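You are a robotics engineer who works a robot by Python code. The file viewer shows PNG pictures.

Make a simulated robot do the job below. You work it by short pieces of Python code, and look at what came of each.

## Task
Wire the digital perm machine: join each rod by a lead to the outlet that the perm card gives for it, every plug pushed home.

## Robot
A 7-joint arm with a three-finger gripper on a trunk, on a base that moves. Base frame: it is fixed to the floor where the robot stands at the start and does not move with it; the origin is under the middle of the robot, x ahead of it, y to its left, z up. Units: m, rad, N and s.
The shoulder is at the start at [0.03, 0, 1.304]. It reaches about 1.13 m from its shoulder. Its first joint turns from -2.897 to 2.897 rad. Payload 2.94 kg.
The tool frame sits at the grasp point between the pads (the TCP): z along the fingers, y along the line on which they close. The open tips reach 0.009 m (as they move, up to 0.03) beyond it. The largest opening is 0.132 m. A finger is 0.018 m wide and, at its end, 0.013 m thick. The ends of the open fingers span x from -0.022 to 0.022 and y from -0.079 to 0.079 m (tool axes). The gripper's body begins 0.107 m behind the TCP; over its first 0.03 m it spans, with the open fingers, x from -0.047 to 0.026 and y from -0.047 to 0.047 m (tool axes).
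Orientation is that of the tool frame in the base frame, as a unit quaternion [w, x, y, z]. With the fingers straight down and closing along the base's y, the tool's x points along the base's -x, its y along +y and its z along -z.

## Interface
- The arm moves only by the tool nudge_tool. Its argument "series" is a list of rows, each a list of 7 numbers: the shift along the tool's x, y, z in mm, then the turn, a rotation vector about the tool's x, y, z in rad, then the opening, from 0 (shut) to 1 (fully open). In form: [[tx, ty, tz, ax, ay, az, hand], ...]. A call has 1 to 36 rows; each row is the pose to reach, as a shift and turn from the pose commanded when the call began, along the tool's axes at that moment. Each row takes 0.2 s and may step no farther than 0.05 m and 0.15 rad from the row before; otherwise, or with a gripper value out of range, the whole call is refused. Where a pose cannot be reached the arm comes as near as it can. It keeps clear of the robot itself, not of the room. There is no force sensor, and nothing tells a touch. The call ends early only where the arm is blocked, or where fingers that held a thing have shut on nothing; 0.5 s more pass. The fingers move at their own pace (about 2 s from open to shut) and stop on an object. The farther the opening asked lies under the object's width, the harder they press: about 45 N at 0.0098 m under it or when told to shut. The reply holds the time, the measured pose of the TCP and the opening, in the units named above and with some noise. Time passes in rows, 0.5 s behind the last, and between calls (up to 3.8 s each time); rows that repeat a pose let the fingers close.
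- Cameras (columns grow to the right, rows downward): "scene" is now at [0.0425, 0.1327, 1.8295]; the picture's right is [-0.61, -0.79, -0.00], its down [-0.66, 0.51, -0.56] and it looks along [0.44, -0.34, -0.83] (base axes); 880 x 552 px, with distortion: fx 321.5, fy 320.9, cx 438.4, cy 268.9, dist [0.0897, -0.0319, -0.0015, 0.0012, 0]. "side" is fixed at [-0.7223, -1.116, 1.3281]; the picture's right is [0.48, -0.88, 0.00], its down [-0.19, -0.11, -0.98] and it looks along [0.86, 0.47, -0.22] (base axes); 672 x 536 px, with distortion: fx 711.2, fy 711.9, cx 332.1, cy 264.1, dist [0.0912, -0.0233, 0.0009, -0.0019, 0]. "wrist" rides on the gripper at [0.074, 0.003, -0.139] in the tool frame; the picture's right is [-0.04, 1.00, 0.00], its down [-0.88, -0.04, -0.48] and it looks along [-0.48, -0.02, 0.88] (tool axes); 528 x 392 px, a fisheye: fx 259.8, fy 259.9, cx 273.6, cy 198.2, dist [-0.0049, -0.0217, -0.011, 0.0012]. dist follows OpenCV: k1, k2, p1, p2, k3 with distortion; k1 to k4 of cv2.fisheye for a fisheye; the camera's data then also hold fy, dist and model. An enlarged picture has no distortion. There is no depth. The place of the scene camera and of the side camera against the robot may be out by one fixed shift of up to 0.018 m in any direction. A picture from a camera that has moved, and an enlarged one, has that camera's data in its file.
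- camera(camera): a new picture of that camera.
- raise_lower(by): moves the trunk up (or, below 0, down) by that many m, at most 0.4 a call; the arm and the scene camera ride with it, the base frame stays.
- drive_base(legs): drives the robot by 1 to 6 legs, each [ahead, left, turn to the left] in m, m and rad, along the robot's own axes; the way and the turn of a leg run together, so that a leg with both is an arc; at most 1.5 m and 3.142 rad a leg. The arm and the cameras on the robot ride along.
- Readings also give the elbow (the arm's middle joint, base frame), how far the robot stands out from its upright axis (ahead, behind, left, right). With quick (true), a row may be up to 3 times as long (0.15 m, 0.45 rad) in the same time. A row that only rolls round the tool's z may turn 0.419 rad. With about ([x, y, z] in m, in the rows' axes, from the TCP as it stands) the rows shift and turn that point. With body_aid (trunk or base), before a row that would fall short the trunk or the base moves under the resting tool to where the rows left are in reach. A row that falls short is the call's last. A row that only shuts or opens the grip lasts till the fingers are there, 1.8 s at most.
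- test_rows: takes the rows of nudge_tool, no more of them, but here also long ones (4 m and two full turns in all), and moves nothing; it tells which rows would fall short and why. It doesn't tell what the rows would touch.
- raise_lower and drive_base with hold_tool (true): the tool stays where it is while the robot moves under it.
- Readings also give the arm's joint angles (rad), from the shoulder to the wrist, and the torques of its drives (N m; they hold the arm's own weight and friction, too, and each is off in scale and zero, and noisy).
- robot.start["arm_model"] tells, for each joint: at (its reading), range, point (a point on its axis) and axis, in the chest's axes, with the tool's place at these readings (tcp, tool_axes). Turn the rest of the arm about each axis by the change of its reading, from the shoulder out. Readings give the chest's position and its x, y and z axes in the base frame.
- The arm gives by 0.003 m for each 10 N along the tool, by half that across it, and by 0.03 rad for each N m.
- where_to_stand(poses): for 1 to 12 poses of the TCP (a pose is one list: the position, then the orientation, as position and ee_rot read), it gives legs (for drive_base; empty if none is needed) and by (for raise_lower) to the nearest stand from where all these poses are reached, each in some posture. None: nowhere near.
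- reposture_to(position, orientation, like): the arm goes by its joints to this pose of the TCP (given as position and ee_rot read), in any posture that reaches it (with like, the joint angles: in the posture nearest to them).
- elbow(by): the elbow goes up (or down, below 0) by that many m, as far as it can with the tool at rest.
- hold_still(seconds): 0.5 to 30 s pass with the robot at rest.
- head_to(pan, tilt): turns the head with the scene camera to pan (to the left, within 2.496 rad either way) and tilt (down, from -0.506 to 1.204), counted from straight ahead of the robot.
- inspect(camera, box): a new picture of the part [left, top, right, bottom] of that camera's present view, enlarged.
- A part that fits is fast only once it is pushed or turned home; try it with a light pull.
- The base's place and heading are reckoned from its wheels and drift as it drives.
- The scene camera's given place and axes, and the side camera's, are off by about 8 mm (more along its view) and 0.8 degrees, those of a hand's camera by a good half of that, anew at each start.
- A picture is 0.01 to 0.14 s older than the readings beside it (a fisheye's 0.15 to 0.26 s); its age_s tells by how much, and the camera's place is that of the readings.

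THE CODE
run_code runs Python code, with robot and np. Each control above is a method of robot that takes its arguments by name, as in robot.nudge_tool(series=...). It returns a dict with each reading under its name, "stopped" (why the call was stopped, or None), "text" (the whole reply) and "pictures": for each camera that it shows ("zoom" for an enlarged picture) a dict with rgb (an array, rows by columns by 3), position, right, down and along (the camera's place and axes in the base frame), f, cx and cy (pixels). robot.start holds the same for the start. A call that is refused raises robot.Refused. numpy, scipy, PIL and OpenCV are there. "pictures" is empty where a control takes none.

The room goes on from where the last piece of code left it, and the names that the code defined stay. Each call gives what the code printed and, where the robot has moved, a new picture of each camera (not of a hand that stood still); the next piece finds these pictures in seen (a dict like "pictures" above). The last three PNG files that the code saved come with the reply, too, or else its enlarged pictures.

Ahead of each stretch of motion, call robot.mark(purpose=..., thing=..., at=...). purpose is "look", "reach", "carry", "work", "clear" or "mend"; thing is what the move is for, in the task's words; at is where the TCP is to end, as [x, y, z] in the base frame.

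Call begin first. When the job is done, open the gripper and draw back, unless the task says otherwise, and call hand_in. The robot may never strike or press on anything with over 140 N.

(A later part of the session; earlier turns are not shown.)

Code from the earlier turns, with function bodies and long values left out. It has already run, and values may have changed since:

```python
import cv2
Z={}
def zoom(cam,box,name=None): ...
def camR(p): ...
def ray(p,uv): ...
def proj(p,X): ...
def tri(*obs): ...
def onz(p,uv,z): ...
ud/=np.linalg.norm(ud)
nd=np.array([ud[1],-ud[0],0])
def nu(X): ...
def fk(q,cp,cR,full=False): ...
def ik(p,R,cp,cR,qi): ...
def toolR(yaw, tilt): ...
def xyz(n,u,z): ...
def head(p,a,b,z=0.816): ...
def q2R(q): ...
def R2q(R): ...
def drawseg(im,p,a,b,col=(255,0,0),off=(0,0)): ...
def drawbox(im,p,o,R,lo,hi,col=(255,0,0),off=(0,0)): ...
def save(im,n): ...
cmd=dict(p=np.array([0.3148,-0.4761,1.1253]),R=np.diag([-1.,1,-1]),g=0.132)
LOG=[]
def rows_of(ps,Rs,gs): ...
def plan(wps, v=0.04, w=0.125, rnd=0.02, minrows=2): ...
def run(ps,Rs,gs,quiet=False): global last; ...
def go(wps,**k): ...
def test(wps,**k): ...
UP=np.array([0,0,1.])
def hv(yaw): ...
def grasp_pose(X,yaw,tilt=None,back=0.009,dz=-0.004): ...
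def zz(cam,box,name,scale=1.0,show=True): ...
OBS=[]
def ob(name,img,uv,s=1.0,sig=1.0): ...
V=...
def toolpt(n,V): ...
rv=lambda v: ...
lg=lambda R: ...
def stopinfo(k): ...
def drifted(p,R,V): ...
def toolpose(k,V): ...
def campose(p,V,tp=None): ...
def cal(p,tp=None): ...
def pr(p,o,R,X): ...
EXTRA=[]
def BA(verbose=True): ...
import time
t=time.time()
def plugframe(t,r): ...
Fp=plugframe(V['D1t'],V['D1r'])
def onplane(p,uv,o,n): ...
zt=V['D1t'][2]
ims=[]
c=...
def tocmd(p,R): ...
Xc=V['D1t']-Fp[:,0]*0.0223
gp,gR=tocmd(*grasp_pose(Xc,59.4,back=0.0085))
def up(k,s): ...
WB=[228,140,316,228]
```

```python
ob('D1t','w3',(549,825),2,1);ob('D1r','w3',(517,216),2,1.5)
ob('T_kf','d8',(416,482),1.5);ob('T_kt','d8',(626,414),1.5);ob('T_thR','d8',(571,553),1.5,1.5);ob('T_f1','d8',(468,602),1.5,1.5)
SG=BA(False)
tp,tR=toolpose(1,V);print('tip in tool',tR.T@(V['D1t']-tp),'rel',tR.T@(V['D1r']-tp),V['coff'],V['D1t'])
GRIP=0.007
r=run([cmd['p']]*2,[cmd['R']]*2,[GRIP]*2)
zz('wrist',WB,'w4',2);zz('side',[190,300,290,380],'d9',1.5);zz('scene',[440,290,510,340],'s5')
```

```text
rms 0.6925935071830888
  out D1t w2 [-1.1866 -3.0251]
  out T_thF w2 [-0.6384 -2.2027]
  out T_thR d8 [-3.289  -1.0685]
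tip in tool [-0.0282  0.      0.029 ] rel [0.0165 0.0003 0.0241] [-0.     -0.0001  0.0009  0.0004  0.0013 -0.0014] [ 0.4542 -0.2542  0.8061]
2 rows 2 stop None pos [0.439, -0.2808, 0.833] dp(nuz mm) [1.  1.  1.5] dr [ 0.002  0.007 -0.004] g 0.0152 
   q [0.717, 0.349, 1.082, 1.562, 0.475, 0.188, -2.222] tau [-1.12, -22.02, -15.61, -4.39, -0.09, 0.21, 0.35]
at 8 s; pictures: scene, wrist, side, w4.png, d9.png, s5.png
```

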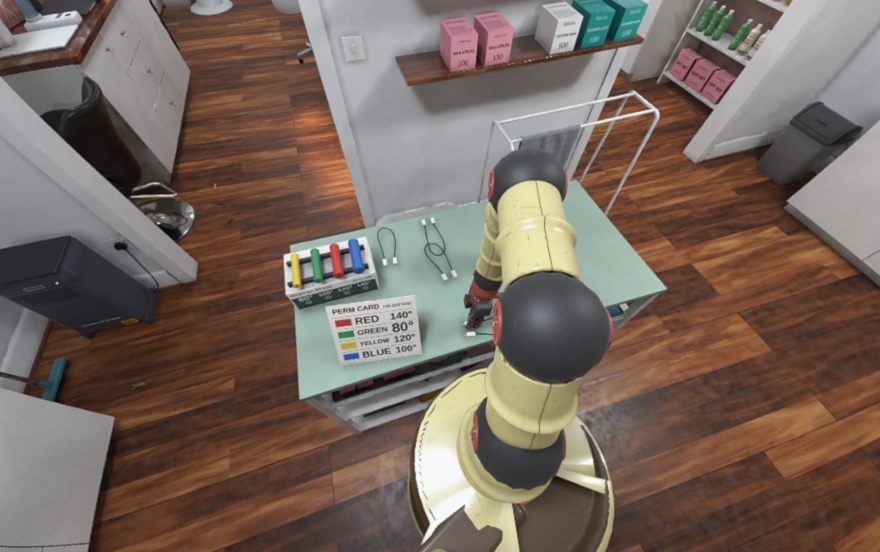

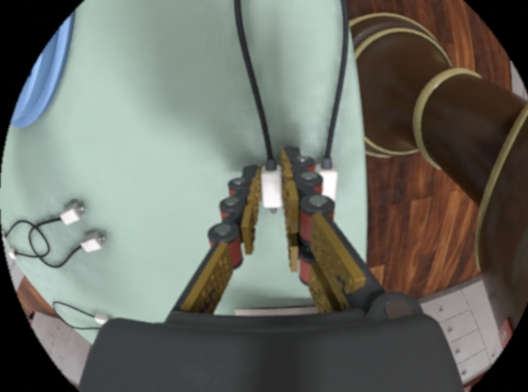

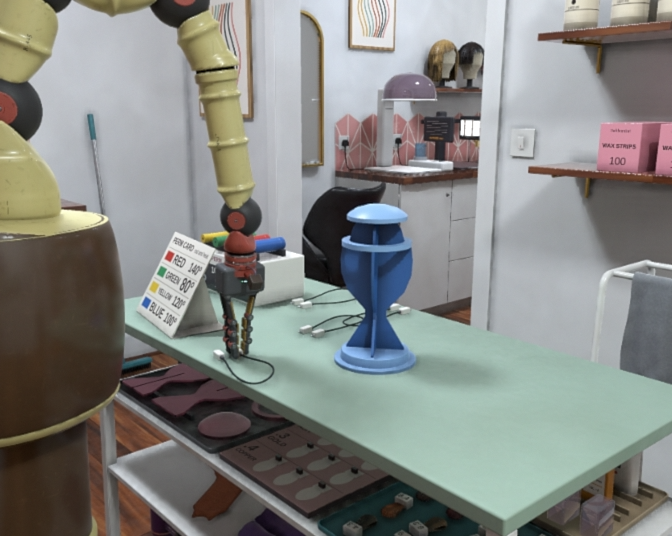

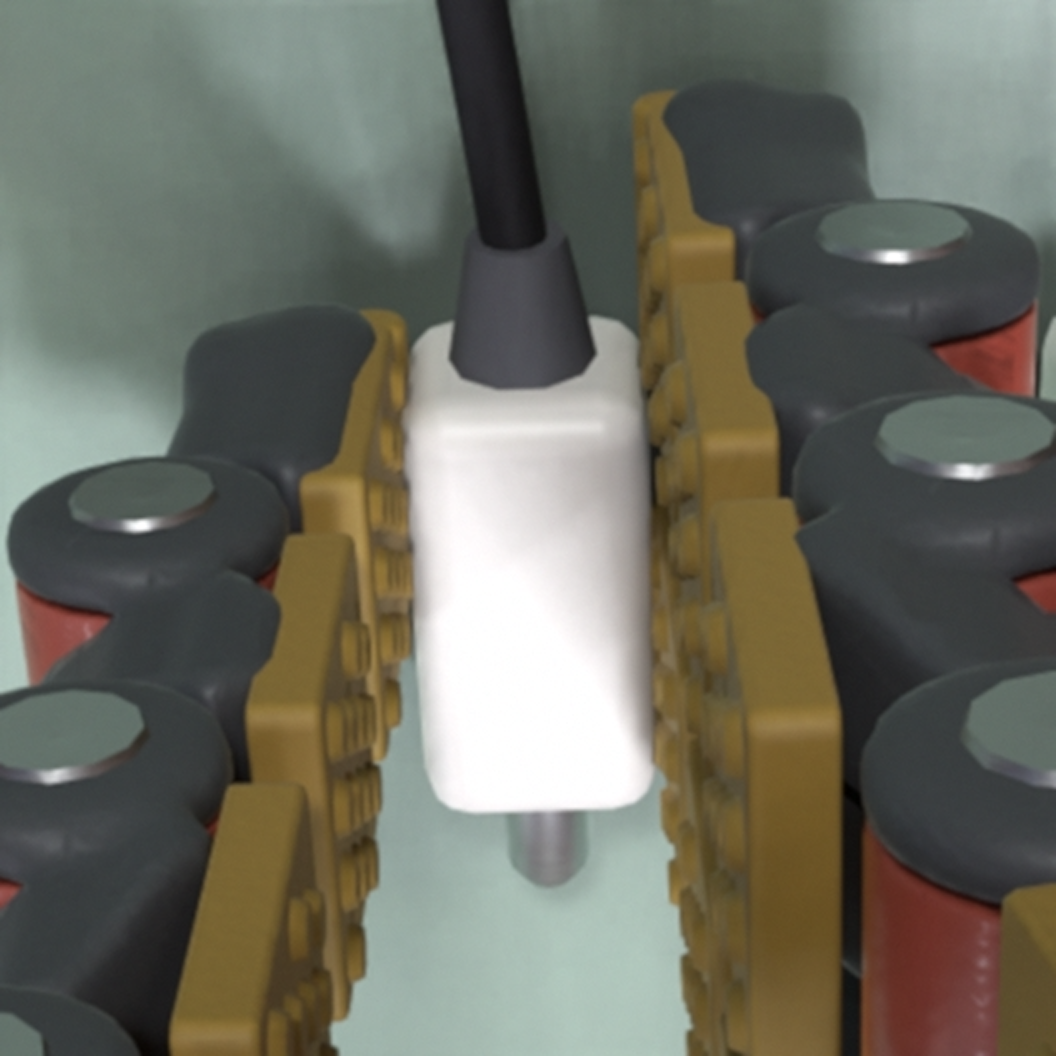

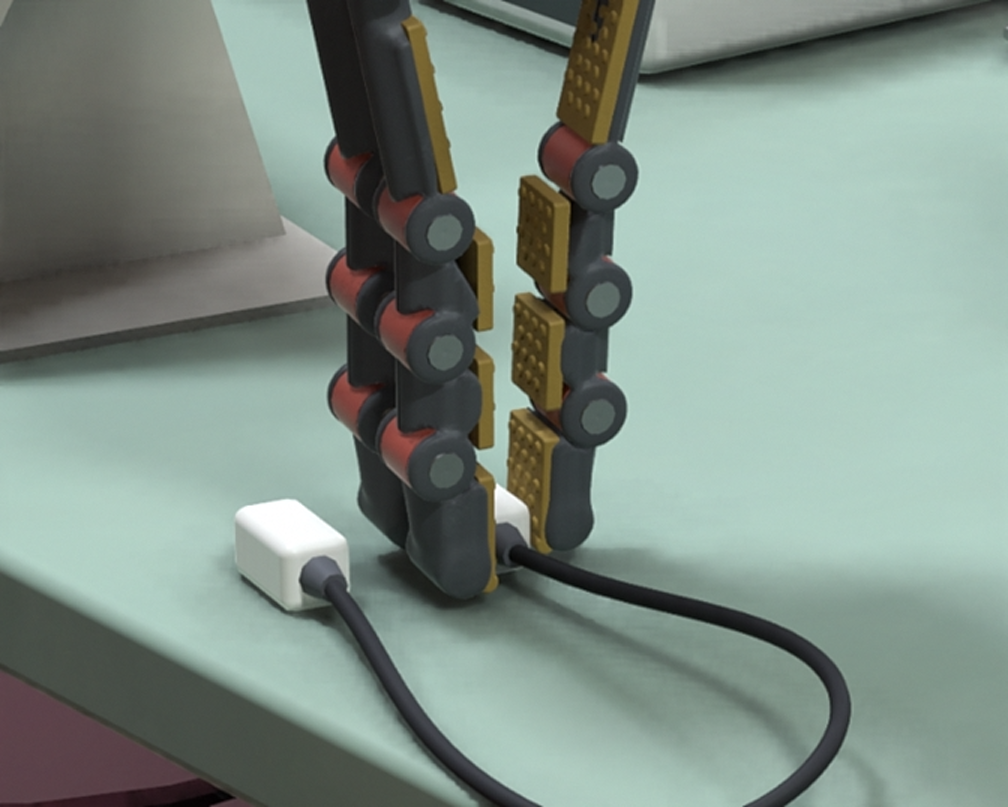

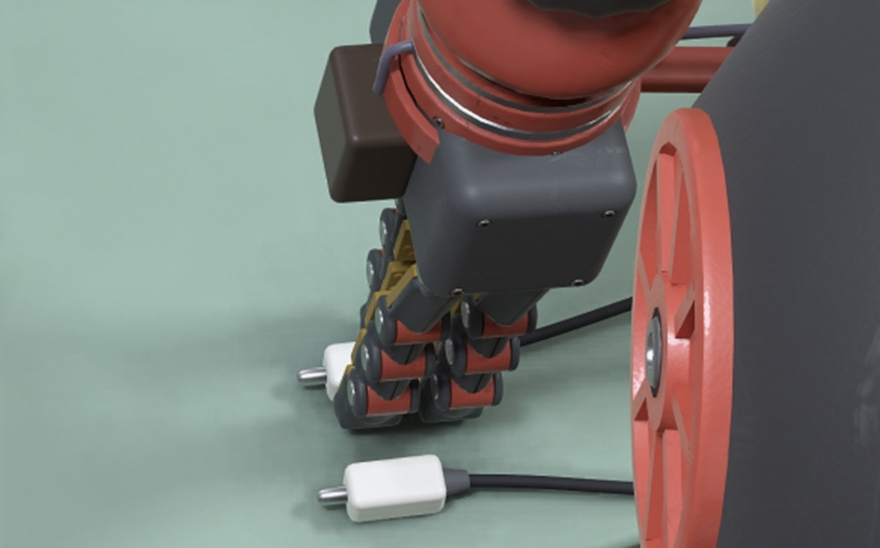

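```python
OBS[:]=[o for o in OBS if o[1] not in('w3','d8')];V.pop(('st',1))
ob('D1t','w4',(547,848),2,1);ob('D1r','w4',(514,237),2,1.5)
for n,uv in dict(T_sTFp=(485,222.5),T_sTRp=(610,213),T_sBFp=(457.5,291.5),T_sBRp=(578,282),D1t=(304,378),D2r=(469,481)).items(): ob(n,'s5',uv,1,1.5)
SG=BA(False);tp,tR=toolpose(2,V);print('tip in tool',tR.T@(V['D1t']-tp),'rel',tR.T@(V['D1r']-tp),V['coff'],V['D1t'])
robot.mark(purpose='carry',thing='first lead, plug for the 100 degree outlet',at=(V['o100']-nd*0.04+UP*0.025).tolist())
r=go([(cmd['p']+UP*0.05,None,None),(xyz(0.57,-0.085,1.09),toolR(60,5),None)],v=0.035)
```

```text
rms 0.5490438826428515
  out T_thF w2 [-0.4052 -2.2126]
tip in tool [-0.0302 -0.0003  0.0293] rel [ 0.0147 -0.0002  0.0256] [ 0.     -0.0002  0.0008  0.0003  0.0015 -0.0014] [ 0.4549 -0.2531  0.8065]
3 rows 10 stop None pos [0.5091, -0.2756, 1.0912] dp(nuz mm) [2.7 0.7 1.2] dr [ 0.001  0.003 -0.006] g 0.0152 
   q [0.607, 0.023, 0.677, 1.819, 0.145, 0.635, -1.768] tau [-0.75, -19.06, -17.81, -10.94, 0.06, 0.09, 0.29]
at 11 s; pictures: scene, wrist, side
```

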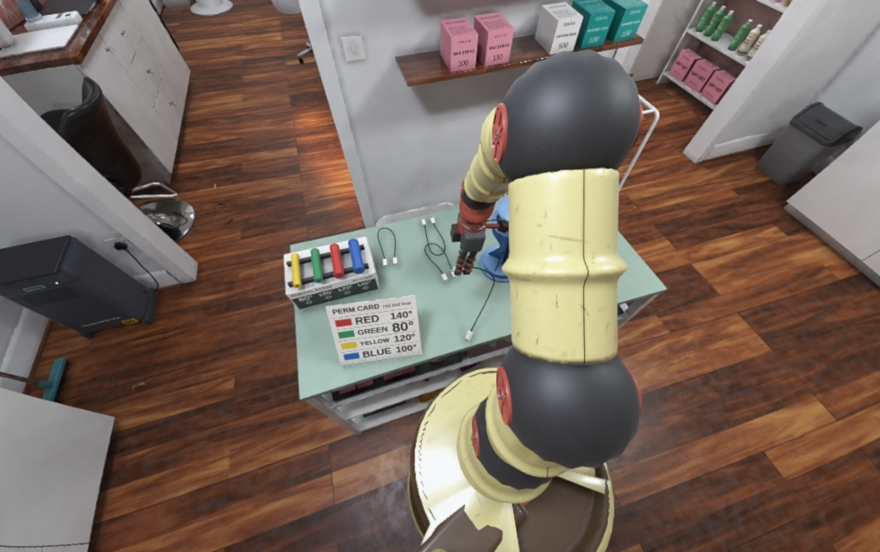

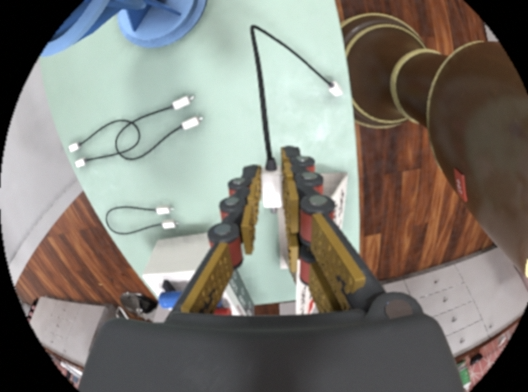

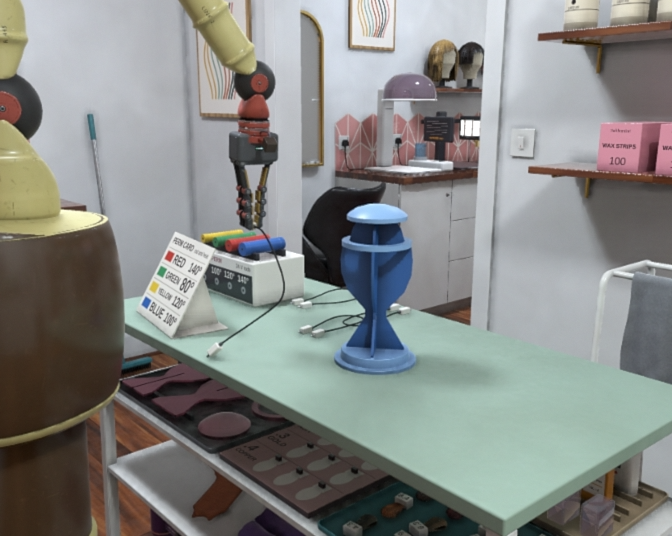

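```python
r=go([(xyz(0.585,-0.02,1.19),toolR(64,5),None),(xyz(0.64,0.06,1.195),toolR(68,5),None)],v=0.022)
```

```text
4 rows 12 stop None pos [0.6248, -0.1629, 1.1988] dp(nuz mm) [2.8 1.3 3.8] dr [ 0.004  0.003 -0.002] g 0.0152 
   q [0.298, 0.044, 0.529, 1.676, 0.117, 0.888, -1.559] tau [-1.52, -20.56, -19.34, -13.16, -0.02, 0.18, 0.31]
at 14 s; pictures: scene, wrist, side
```

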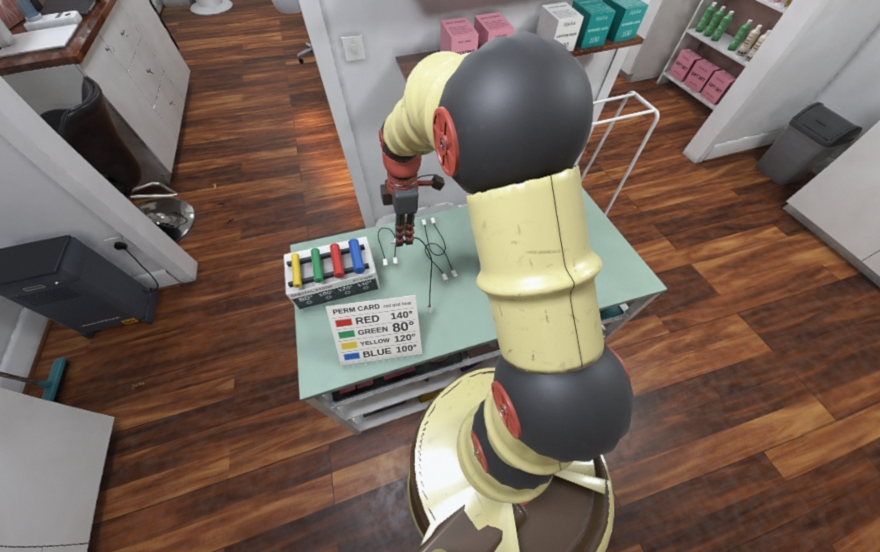

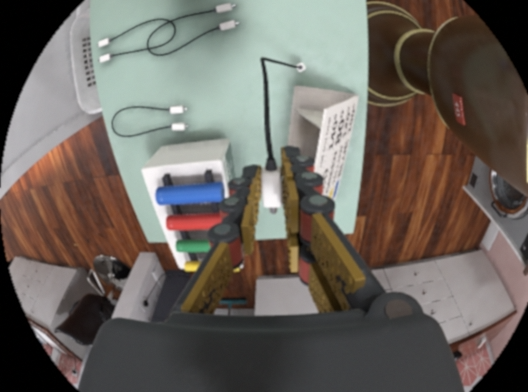

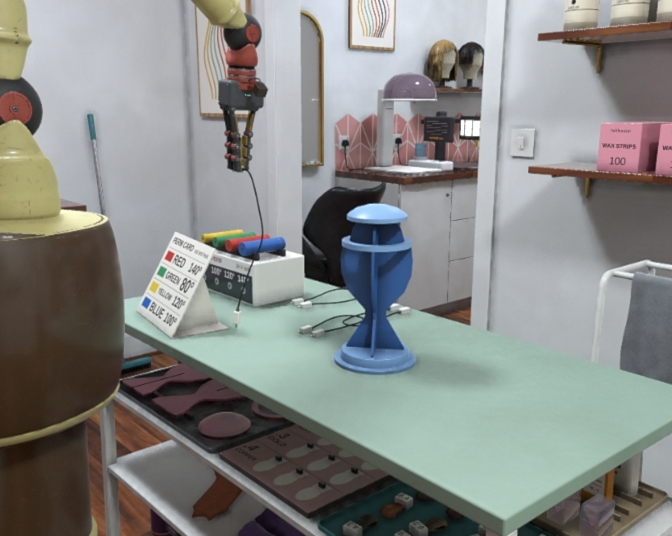

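```python
zz('wrist',[255,40,343,128],'w5',1.5);zz('side',[200,280,290,350],'d10');zz('wrist',[190,160,278,248],'w5m',2)
zz('wrist',[290,80,378,168],'w5c',show=False);zz('scene',[370,160,460,250],'s6',show=False);zz('side',[195,60,295,180],'d11',show=False)
```

```text
at 17 s; pictures: w5.png, d10.png, w5m.png
```

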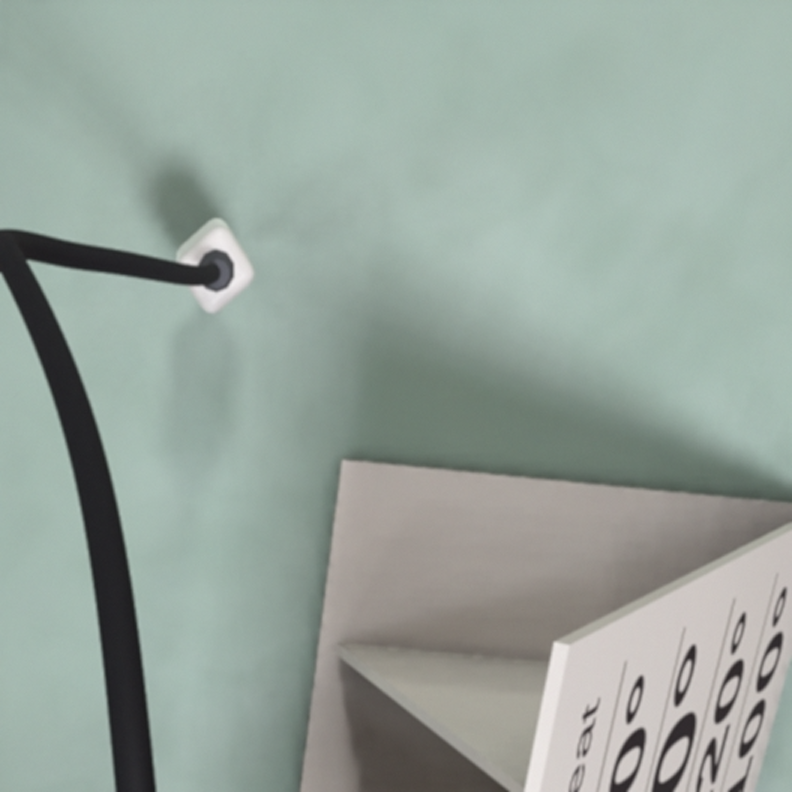

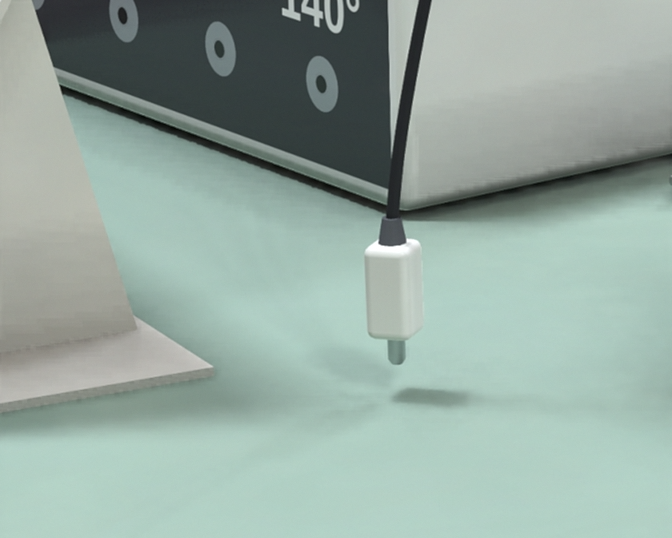

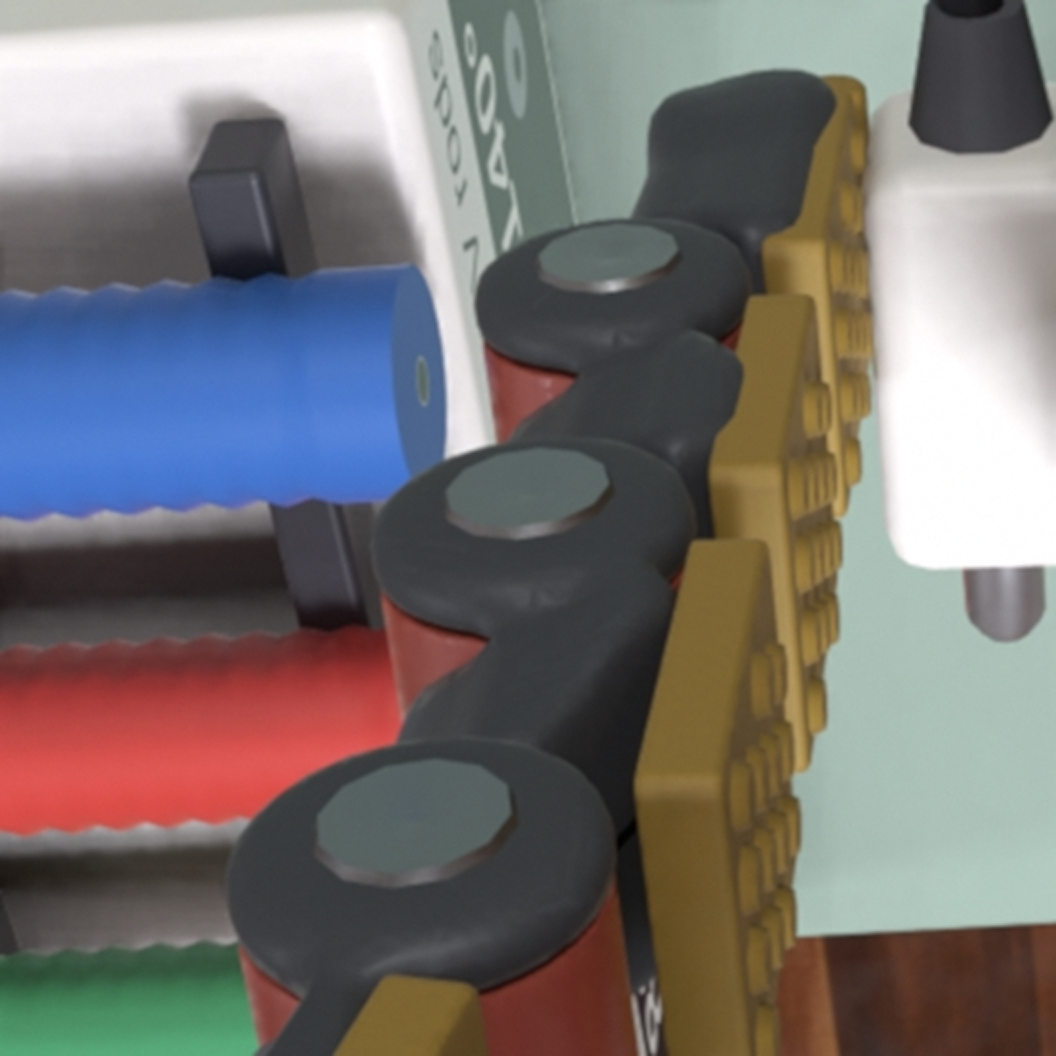

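```python
ob('B','w5m',(422,380),2);ob('o140','w5m',(516,65),2);ob('cardTR','w5',(568,644),1.5,1.5)
ob('cardBR','w5',(343,460),1.5,1.5);ob('cardBR','d10',(213,368),1,1.5);ob('cardBR','d6',(388,435),1.5,1.5)
def machine(v):
    e=(v['Y']-v['B'])/3;d=v['B']-v['o140']
    return np.r_[(v['G']-v['B']-2*e),(v['R']-v['B']-e),v['Y']-v['o80']-d,v['G']-v['o100']-d,v['R']-v['o120']-d,e[2]*3,d[:2]/3]/0.0002
def flat(v): return np.array([v[k][2]-v['D1t'][2] for k in('A1t','A2t','B1t','B2t','D1r','D2r')])/0.0004
EXTRA[:]=[machine,flat]
SG=BA()
print('tail',nu(tri((cal('w5'),(211/1.5,272/1.5)),(cal('d10'),(393,218)))[0]))
ims=[]
for k in('s6','d11','s5'):
    im,c=up(k,1.3);tp,tR=toolpose(Z[k]['k'],V)
    drawbox(im,c,tp,tR,(-.047,-.02,-.155),(-.026,.02,-.13))
    o,Rc=campose(dict(cam='wrist',k=Z[k]['k']),V);drawbox(im,c,o,Rc,(-.0125,-.0125,-.025),(.0125,.0125,0),(0,255,255))
    save(im,k+'.png')
```

```text
rms 0.5509284199903721
  out T_thF w2 [-0.4117 -2.21  ]
wrist [ 0.0018  0.0016 -0.0069  0.0022 -0.0038  0.0003] +- [0.4 0.4 0.8 2.  2.  1. ]
scene [ 0.0002 -0.0068  0.0019  0.0037 -0.0008  0.0032] +- [2.5 2.1 2.7 1.9 2.4 1.9]
side [ 0.0071  0.012   0.0008  0.0038  0.0058 -0.0057] +- [2.9 2.  3.9 1.3 2.  1.8]
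scene0 [-0.0009 -0.0002  0.0015 -0.0004 -0.0006 -0.002 ] +- [1.  0.9 0.9 1.1 1.1 1.6]
drift [-0.0021  0.0015 -0.0001] +- [1.3 1.3 1.9]
coff [ 0.0005 -0.0001  0.0014  0.001   0.0017 -0.0013] +- [0.6 0.5 0.6 1.5 1.5 1.5]
fing [0.009  0.0131 0.0137 0.0288 0.0662 0.0085] +- [0.1 0.1 0.1 0.6 0.3 0.5]
kn [0.0105 0.0124 0.0286] +- [0.2 0.2 0.4]
scr [ 0.017   0.0463 -0.1607 -0.1206] +- [0.1 0.4 0.8 0.7]
R [0.7426 0.2715 0.9486] +- [1.3 1.1 1.1]
o80 [0.7443 0.4012 0.8388] +- [1.6 1.5 1.2]
Y [0.7439 0.4015 0.9487] +- [1.6 1.4 1.1]
G [0.7432 0.3365 0.9487] +- [1.4 1.3 1.1]
A1t [0.8319 0.1177 0.807 ] +- [1.4 1.1 1. ]
o100 [0.7436 0.3363 0.8388] +- [1.5 1.3 1.2]
cardTL [0.6152 0.317  0.9942] +- [1.8 1.3 2.1]
B [0.7419 0.2066 0.9486] +- [1.2 1.  1.1]
('st', 'S0') [ 0.0005  0.0003 -0.0001 -0.0026 -0.0038 -0.    ] +- [0.9 0.8 0.7 2.2 2.2 2.4]
B1t [ 0.6942 -0.0865  0.8069] +- [0.9 0.7 1. ]
D2r [ 0.4663 -0.1186  0.8069] +- [0.6 0.6 0.9]
D1t [ 0.5142 -0.082   0.807 ] +- [0.6 0.6 0.9]
o140 [0.7423 0.2064 0.8388] +- [1.2 1.1 1.2]
o120 [0.743  0.2713 0.8388] +- [1.3 1.2 1.2]
D1r [ 0.5059 -0.1261  0.807 ] +- [0.6 0.6 0.9]
A2t [0.8268 0.0784 0.807 ] +- [1.3 1.  1. ]
B2t [ 0.6981 -0.1257  0.807 ] +- [0.9 0.7 1. ]
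cardTR [0.5687 0.061  0.9944] +- [0.9 0.8 1.4]
('st', 0) [-0.0004  0.0004 -0.0005 -0.0002 -0.0001  0.0003] +- [0.5 0.5 0.5 1.7 1.5 1.7]
('st', 'S1') [ 0.0013  0.0001  0.0003 -0.0002  0.0028  0.0001] +- [0.7 0.6 0.7 2.  1.9 1.9]
('st', 2) [-0.0007 -0.0005  0.0004  0.0009 -0.002   0.002 ] +- [0.5 0.5 0.6 2.1 1.8 2.2]
cardBR [0.596  0.0563 0.8015] +- [1.1 1.  1. ]
('st', 4) [-0.0011 -0.0002 -0.0013 -0.0011 -0.0021  0.0002] +- [0.8 0.6 0.8 1.9 2.  2. ]
tail [0.6295 0.0045 0.8555]
at 17 s; pictures: s6.png, d11.png, s5.png
```

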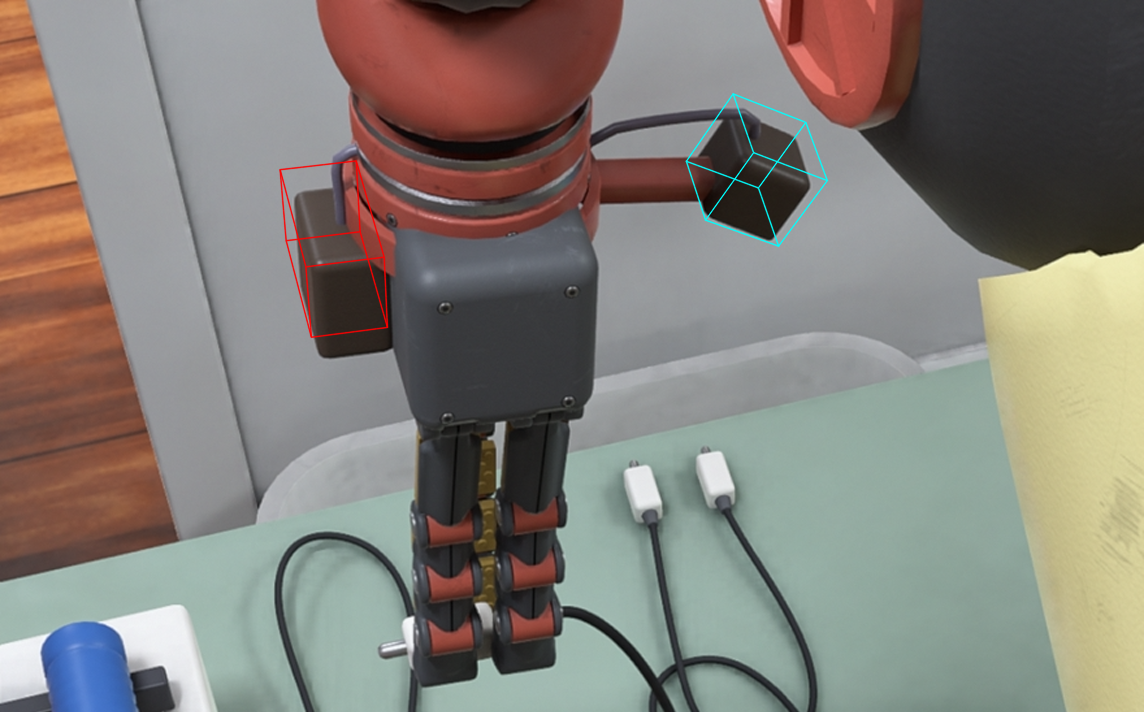

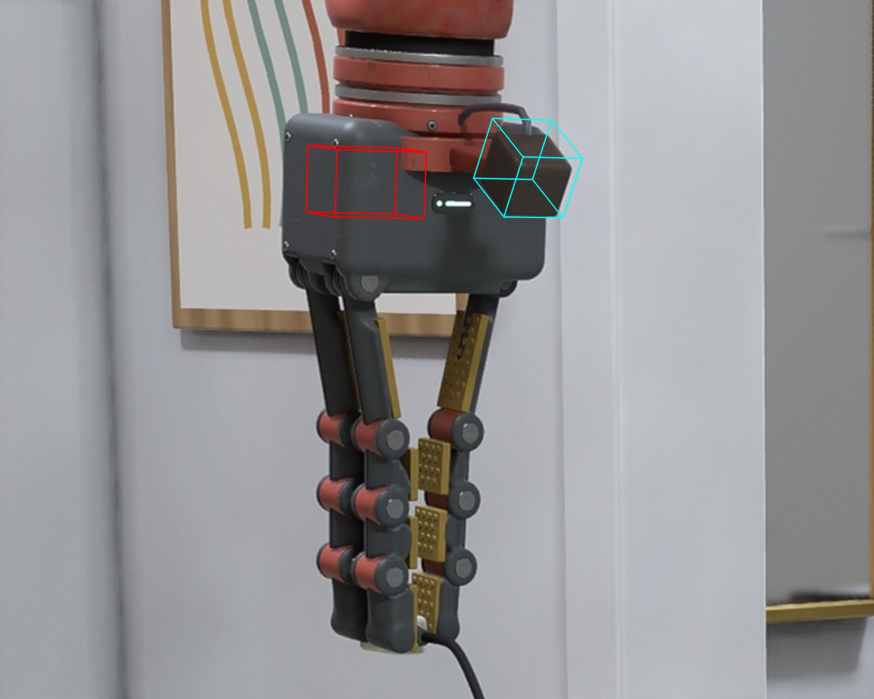

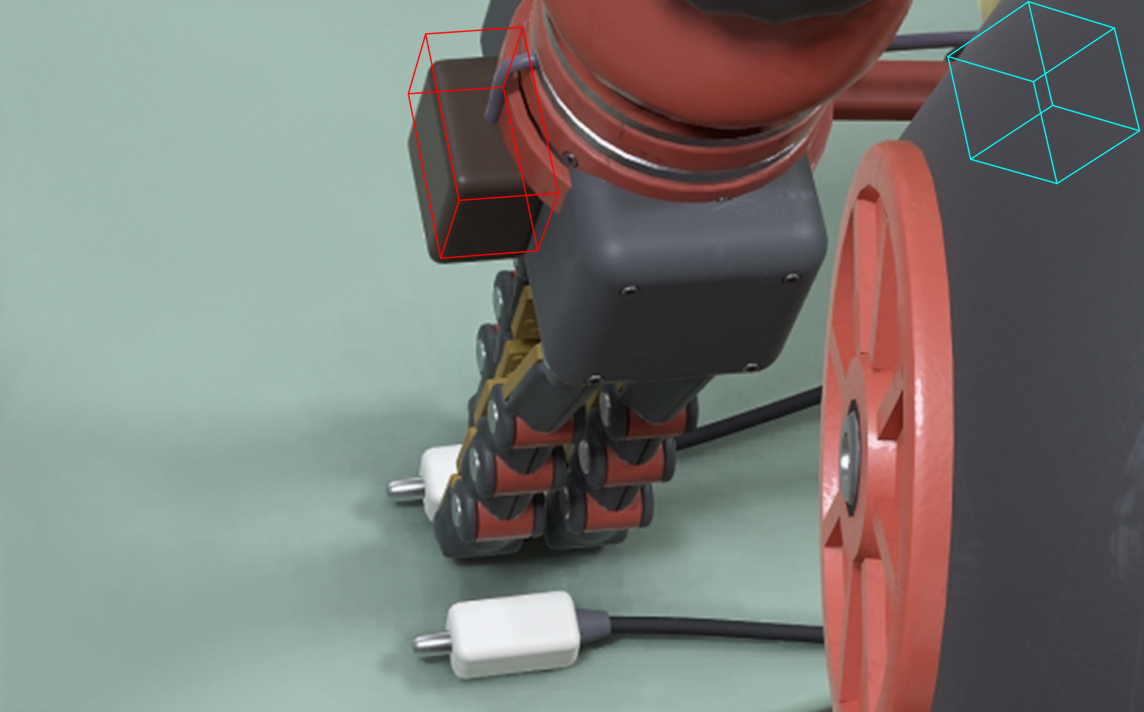

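```python
def boxpts(lo,hi,st=0.004):
    g=[np.linspace(a,b,max(2,int(np.ceil((b-a)/st))+1)) for a,b in zip(lo,hi)]
    X=np.array(np.meshgrid(*g)).reshape(3,-1).T
    return X[(np.isclose(X,lo)|np.isclose(X,hi)).any(1)]
def handpts(g):
    o,Rc=campose(dict(cam='wrist'),V,(np.zeros(3),np.eye(3)));h=max(g,0.015)/2
    return dict(body=boxpts((-.026,-.047,-.168),(.026,.047,-.107)),palm=boxpts((-.047,-.023,-.147),(-.026,.023,-.117)),cam=boxpts((-.0125,-.0125,-.025),(.0125,.0125,0),.003)@Rc.T+o,
      fing=np.r_[boxpts((-.022,h,0.009),(.022,h+.014,.0285)),boxpts((-.0237,h,-.107),(.0237,h+.022,.009)),boxpts((-.009,-h-.014,.009),(.009,-h,.0285)),boxpts((-.0107,-h-.022,-.107),(.0107,-h,.009))])
def sdbox(X,o,R,lo,hi):
    L=(X-o)@R;lo=np.array(lo);hi=np.array(hi);q=np.abs(L-(lo+hi)/2)-(hi-lo)/2
    return np.linalg.norm(np.maximum(q,0),axis=1)+np.minimum(q.max(1),0)
def mframe():
    u=V['Y']-V['B'];u[2]=0;u/=np.linalg.norm(u);return np.array([np.cross(u,UP),u,UP]).T
def obstacles(X):
    F=mframe();d={}
    d['box']=sdbox(X,V['o140'],F,(0,-.047,-.04),(.165,.242,.079))
    for k,rad in dict(Y=.013,G=.015,R=.017,B=.019).items():
        L=(X-V[k])@F;a=np.hypot(L[:,1],L[:,2])-rad;b=np.abs(L[:,0]-.07)-.07
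        d['rod'+k]=np.hypot(np.maximum(a,0),np.maximum(b,0))+np.minimum(np.maximum(a,b),0)
    e=V['cardTL']-V['cardTR'];e[2]=0;Lc=np.linalg.norm(e);e/=Lc;b=np.cross(e,UP);s=-b*0.108-UP*0.194;s/=np.linalg.norm(s);nn=np.cross(e,s);nn*=np.sign(nn@b)
    d['card']=sdbox(X,V['cardTR'],np.array([e,s,nn]).T,(0,0,0),(Lc,.222,.004))
    c=xyz(0.708,-0.316,0);d['stand']=np.hypot(np.maximum(np.hypot(X[:,0]-c[0],X[:,1]-c[1])-.088,0),np.maximum(X[:,2]-1.125,0))
    return d
def clear(ps,Rs,gs,lim=0.03):
    best={};pp=[cmd['p']]+list(ps);RR=[cmd['R']]+list(Rs)
    for i,g in enumerate(gs):
        H=handpts(g)
        for t in((0.5,1) if len(gs)>1 else (1,)):
            p=pp[i]*(1-t)+pp[i+1]*t+V['coff'][:3];R=RR[i]@rv(t*lg(RR[i].T@RR[i+1]))
            for a,X in H.items():
                for b,d in obstacles(X@R.T+p).items():
                    if d.min()<best.get((a,b),(lim,))[0]: best[(a,b)]=(d.min(),i)
    print('clearance',{f'{a}-{b}':(round(float(v[0])*1000,1),v[1]) for (a,b),v in best.items()})
    return best
def myaw(): F=mframe();return np.degrees(np.arctan2(F[1,0],F[0,0]))
def ins_pose(name,tipT,gap,tilt=5,dyaw=0):
    # gap: distance of the pin's end from the socket's face
    R=toolR(myaw()+dyaw,tilt);return tocmd(V[name]-mframe()[:,0]*(gap+0.0025)-R@tipT,R)
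tipT=np.array([-0.0302,-0.0003,0.029]);print(myaw())
for nme in('o80','o100','o120','o140'):
    for gap in(0.005,-0.010):
        p_,R_=ins_pose(nme,tipT,gap);print(nme,gap,end=' ');clear([p_],[R_],[0.015],0.015)
pi_,Ri_=ins_pose('o100',tipT,0.005)
wps=[(xyz(0.655,0.065,1.175),toolR(68,5),None),(xyz(0.67,0.17,1.14),toolR(50,5),None),(xyz(0.685,0.27,1.07),toolR(15,5),None),(xyz(0.695,0.34,0.97),Ri_,None),(pi_+UP*0.05-nd*0.005+ud*0.002,Ri_,None),(pi_,Ri_,None)]
pl=plan(wps,v=0.028);print(len(pl[0]));clear(*pl);test(wps,v=0.028)
```

```text
-20.652672162223865
o80 0.005 clearance {}
o80 -0.01 clearance {'body-rodY': (14.9, 0), 'fing-box': (0.7, 0), 'fing-rodY': (7.5, 0)}
o100 0.005 clearance {}
o100 -0.01 clearance {'body-rodG': (13.3, 0), 'cam-card': (14.8, 0), 'fing-box': (0.7, 0), 'fing-rodG': (7.3, 0)}
o120 0.005 clearance {'cam-card': (3.5, 0)}
o120 -0.01 clearance {'body-rodR': (11.8, 0), 'body-rodB': (14.6, 0), 'cam-card': (7.0, 0), 'fing-box': (0.6, 0), 'fing-rodR': (7.1, 0)}
o140 0.005 clearance {'cam-card': (4.5, 0)}
o140 -0.01 clearance {'body-rodB': (10.5, 0), 'fing-box': (0.7, 0), 'fing-rodB': (6.9, 0)}
21
clearance {'fing-rodG': (21.9, 16), 'fing-box': (15.7, 20), 'cam-card': (16.1, 20), 'body-rodG': (25.5, 20), 'body-rodR': (27.3, 20), 'palm-rodG': (22.4, 20), 'body-rodY': (29.5, 20)}
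21 every row is in reach
at 17 s; pictures: scene, wrist, side
```

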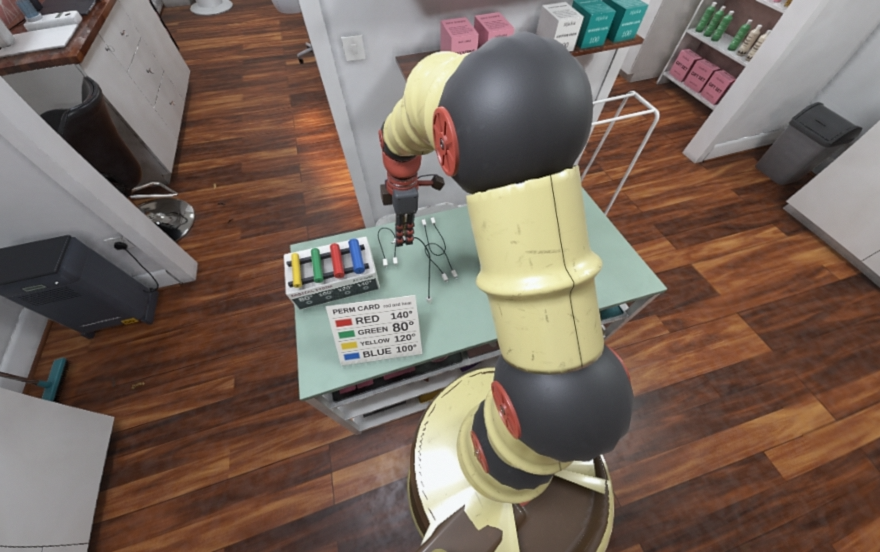

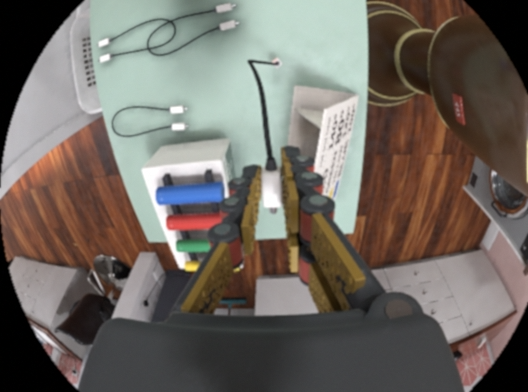

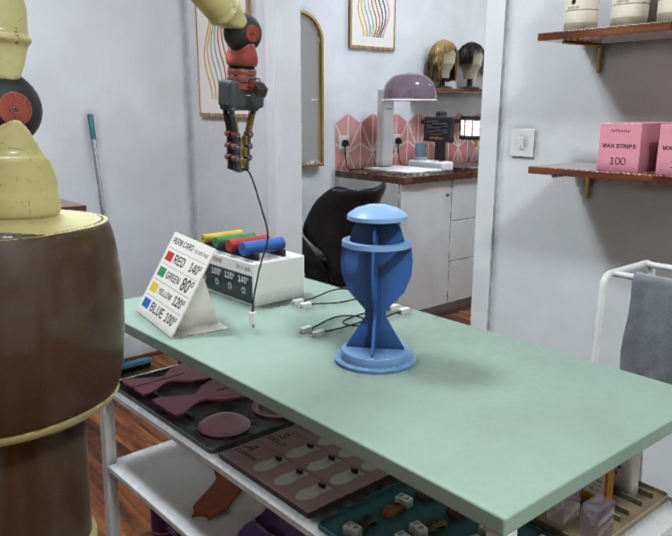

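```python
wps[0]=(xyz(0.645,0.065,1.17),toolR(68,5),None)
r=go(wps,v=0.028)
```

```text
5 rows 21 stop None pos [0.7784, 0.0749, 0.8638] dp(nuz mm) [2.5 0.4 0.2] dr [-0.001  0.006 -0.003] g 0.0152 
   q [-0.183, 0.782, 0.606, 1.189, -0.098, 0.489, 0.627] tau [-0.76, -34.54, -20.39, -10.22, -0.15, -0.13, 0.26]
at 23 s; pictures: scene, wrist, side
```

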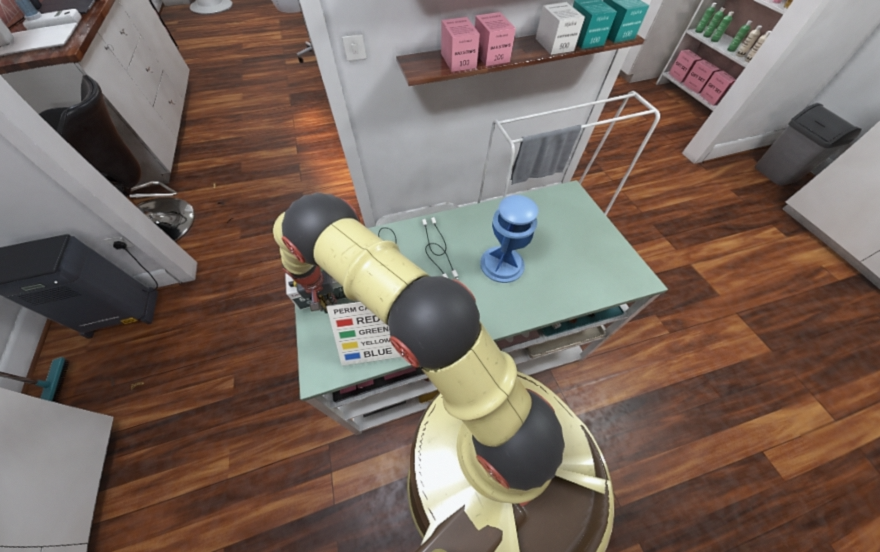

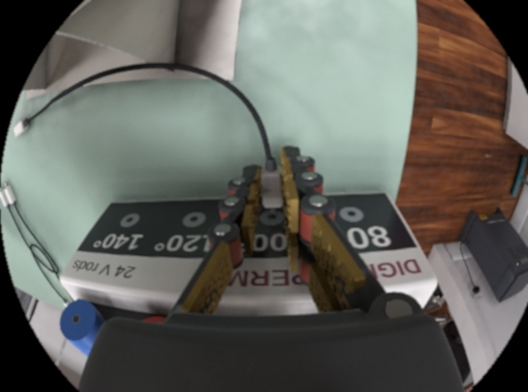

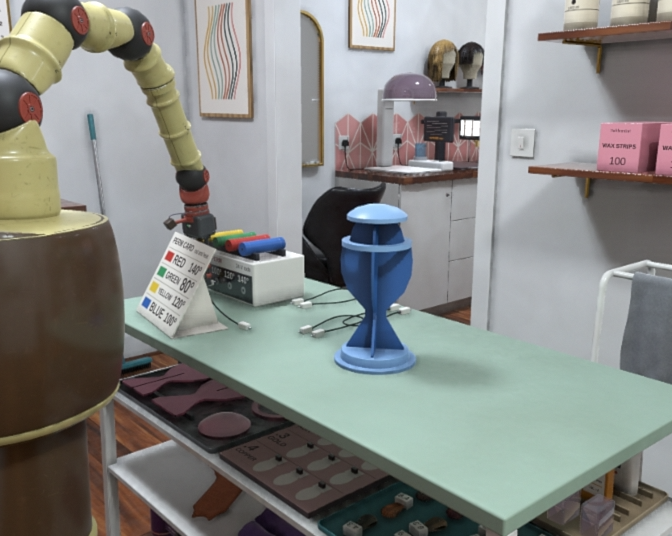

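```python
def boxat(cam,X,w,h):
    p=dict(seen[cam] if cam in seen else robot.start['pictures'][cam],cam=cam,k=len(LOG)-1);u,v=proj(cal(p),X)[0];return [int(round(u-w/2)),int(round(v-h/2)),int(round(u+w/2)),int(round(v+h/2))]
WI=[229,158,317,246]
def look_socket(name,tag,scene=True):
    zz('wrist',WI,'w'+tag,2);zz('side',boxat('side',V[name]-nd*0.012,40,32),'d'+tag,1.5)
    if scene: zz('scene',boxat('scene',V[name]-nd*0.012,48,30),'s'+tag)
look_socket('o100','a1')
```

```text
at 23 s; pictures: wa1.png, da1.png, sa1.png
```

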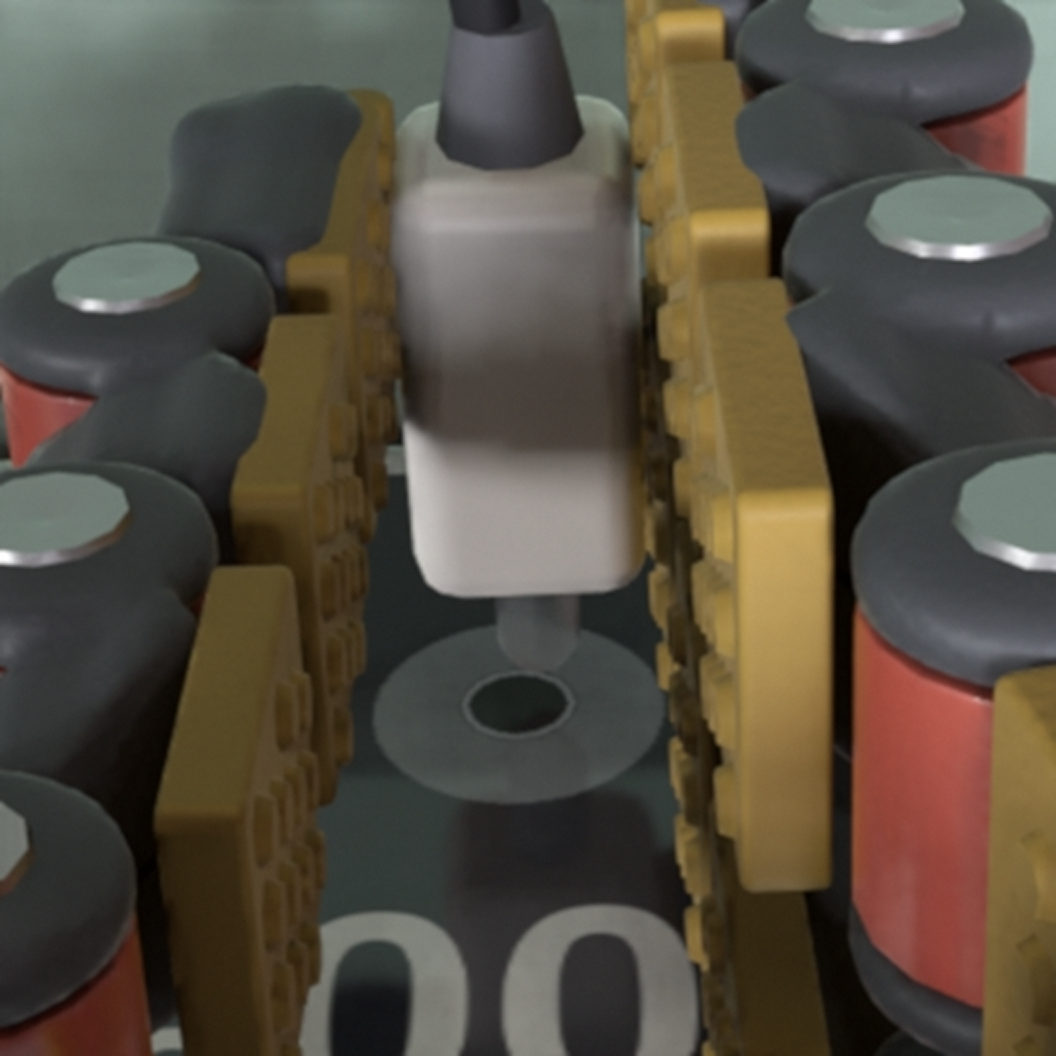

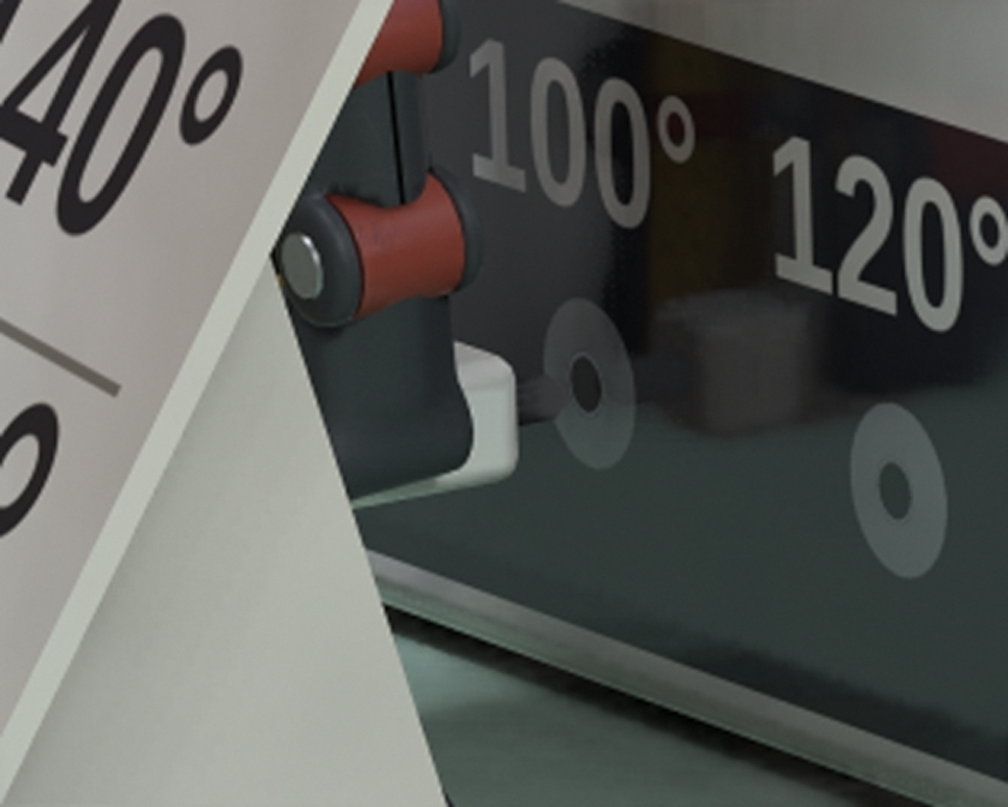

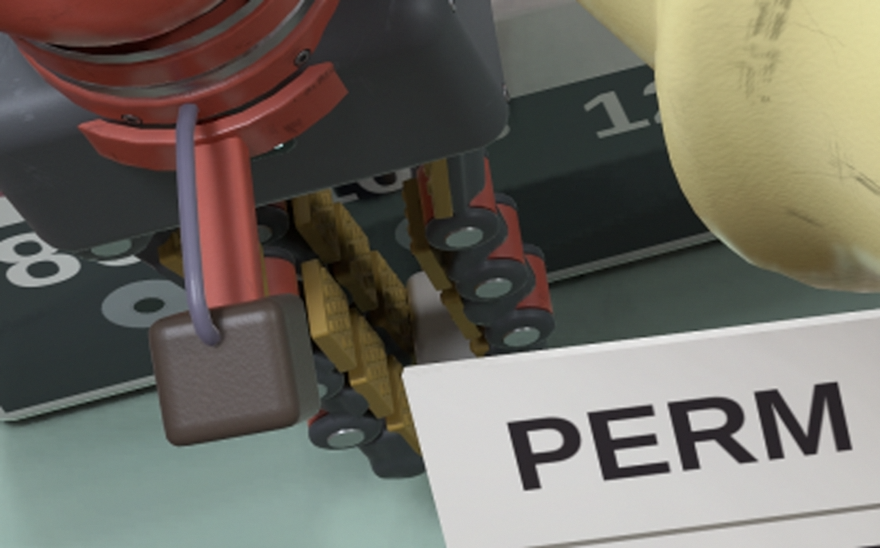

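```python
nat=lambda uv,s:(np.array(uv,float)+.5)/s-.5
def pinhole(tag,wt,wh,dt,dh):
    cw,cd=cal('w'+tag),cal('d'+tag)
    t,e1=tri((cw,nat(wt,2)),(cd,nat(dt,1.5)));h,e2=tri((cw,nat(wh,2)),(cd,nat(dh,1.5)))
    # keep both on the wrist rays (the sharper camera)
    f=lambda X,uv:(lambda o,d:o+d*((X-o)@d))(*ray(cw,nat(uv,2)))
    t,h=f(t,wt),f(h,wh);tp,tR=toolpose(Z['w'+tag]['k'],V)
    print('hole - pin centre (n,u,z mm)',(h-t)@mframe()*1000,e1,e2,'tip in tool',tR.T@(t-tp));return (h-t)@mframe()
pinhole('a1',(538,635),(519,705),(541,399),(587,384))
def multi(names,tag,cam='wrist',w=50):
    ims=[]
    for n in names:
        p=zz(cam,boxat(cam,V[n],w,w),tag+n,show=False);ims.append(p['rgb'])
    save(np.hstack(ims),tag+'.png');print([i.shape for i in ims])
multi(['o80','o120'],'ma');multi(['o140','B'],'mb')
```

```text
hole - pin centre (n,u,z mm) [ 5.0379 -1.5278  1.1   ] [0.0003, 0.0003] [0.0004, 0.0004] tip in tool [-0.0311 -0.0001  0.0304]
[(528, 528, 3), (528, 528, 3)]
[(528, 528, 3), (528, 528, 3)]
at 23 s; pictures: ma.png, mb.png
```

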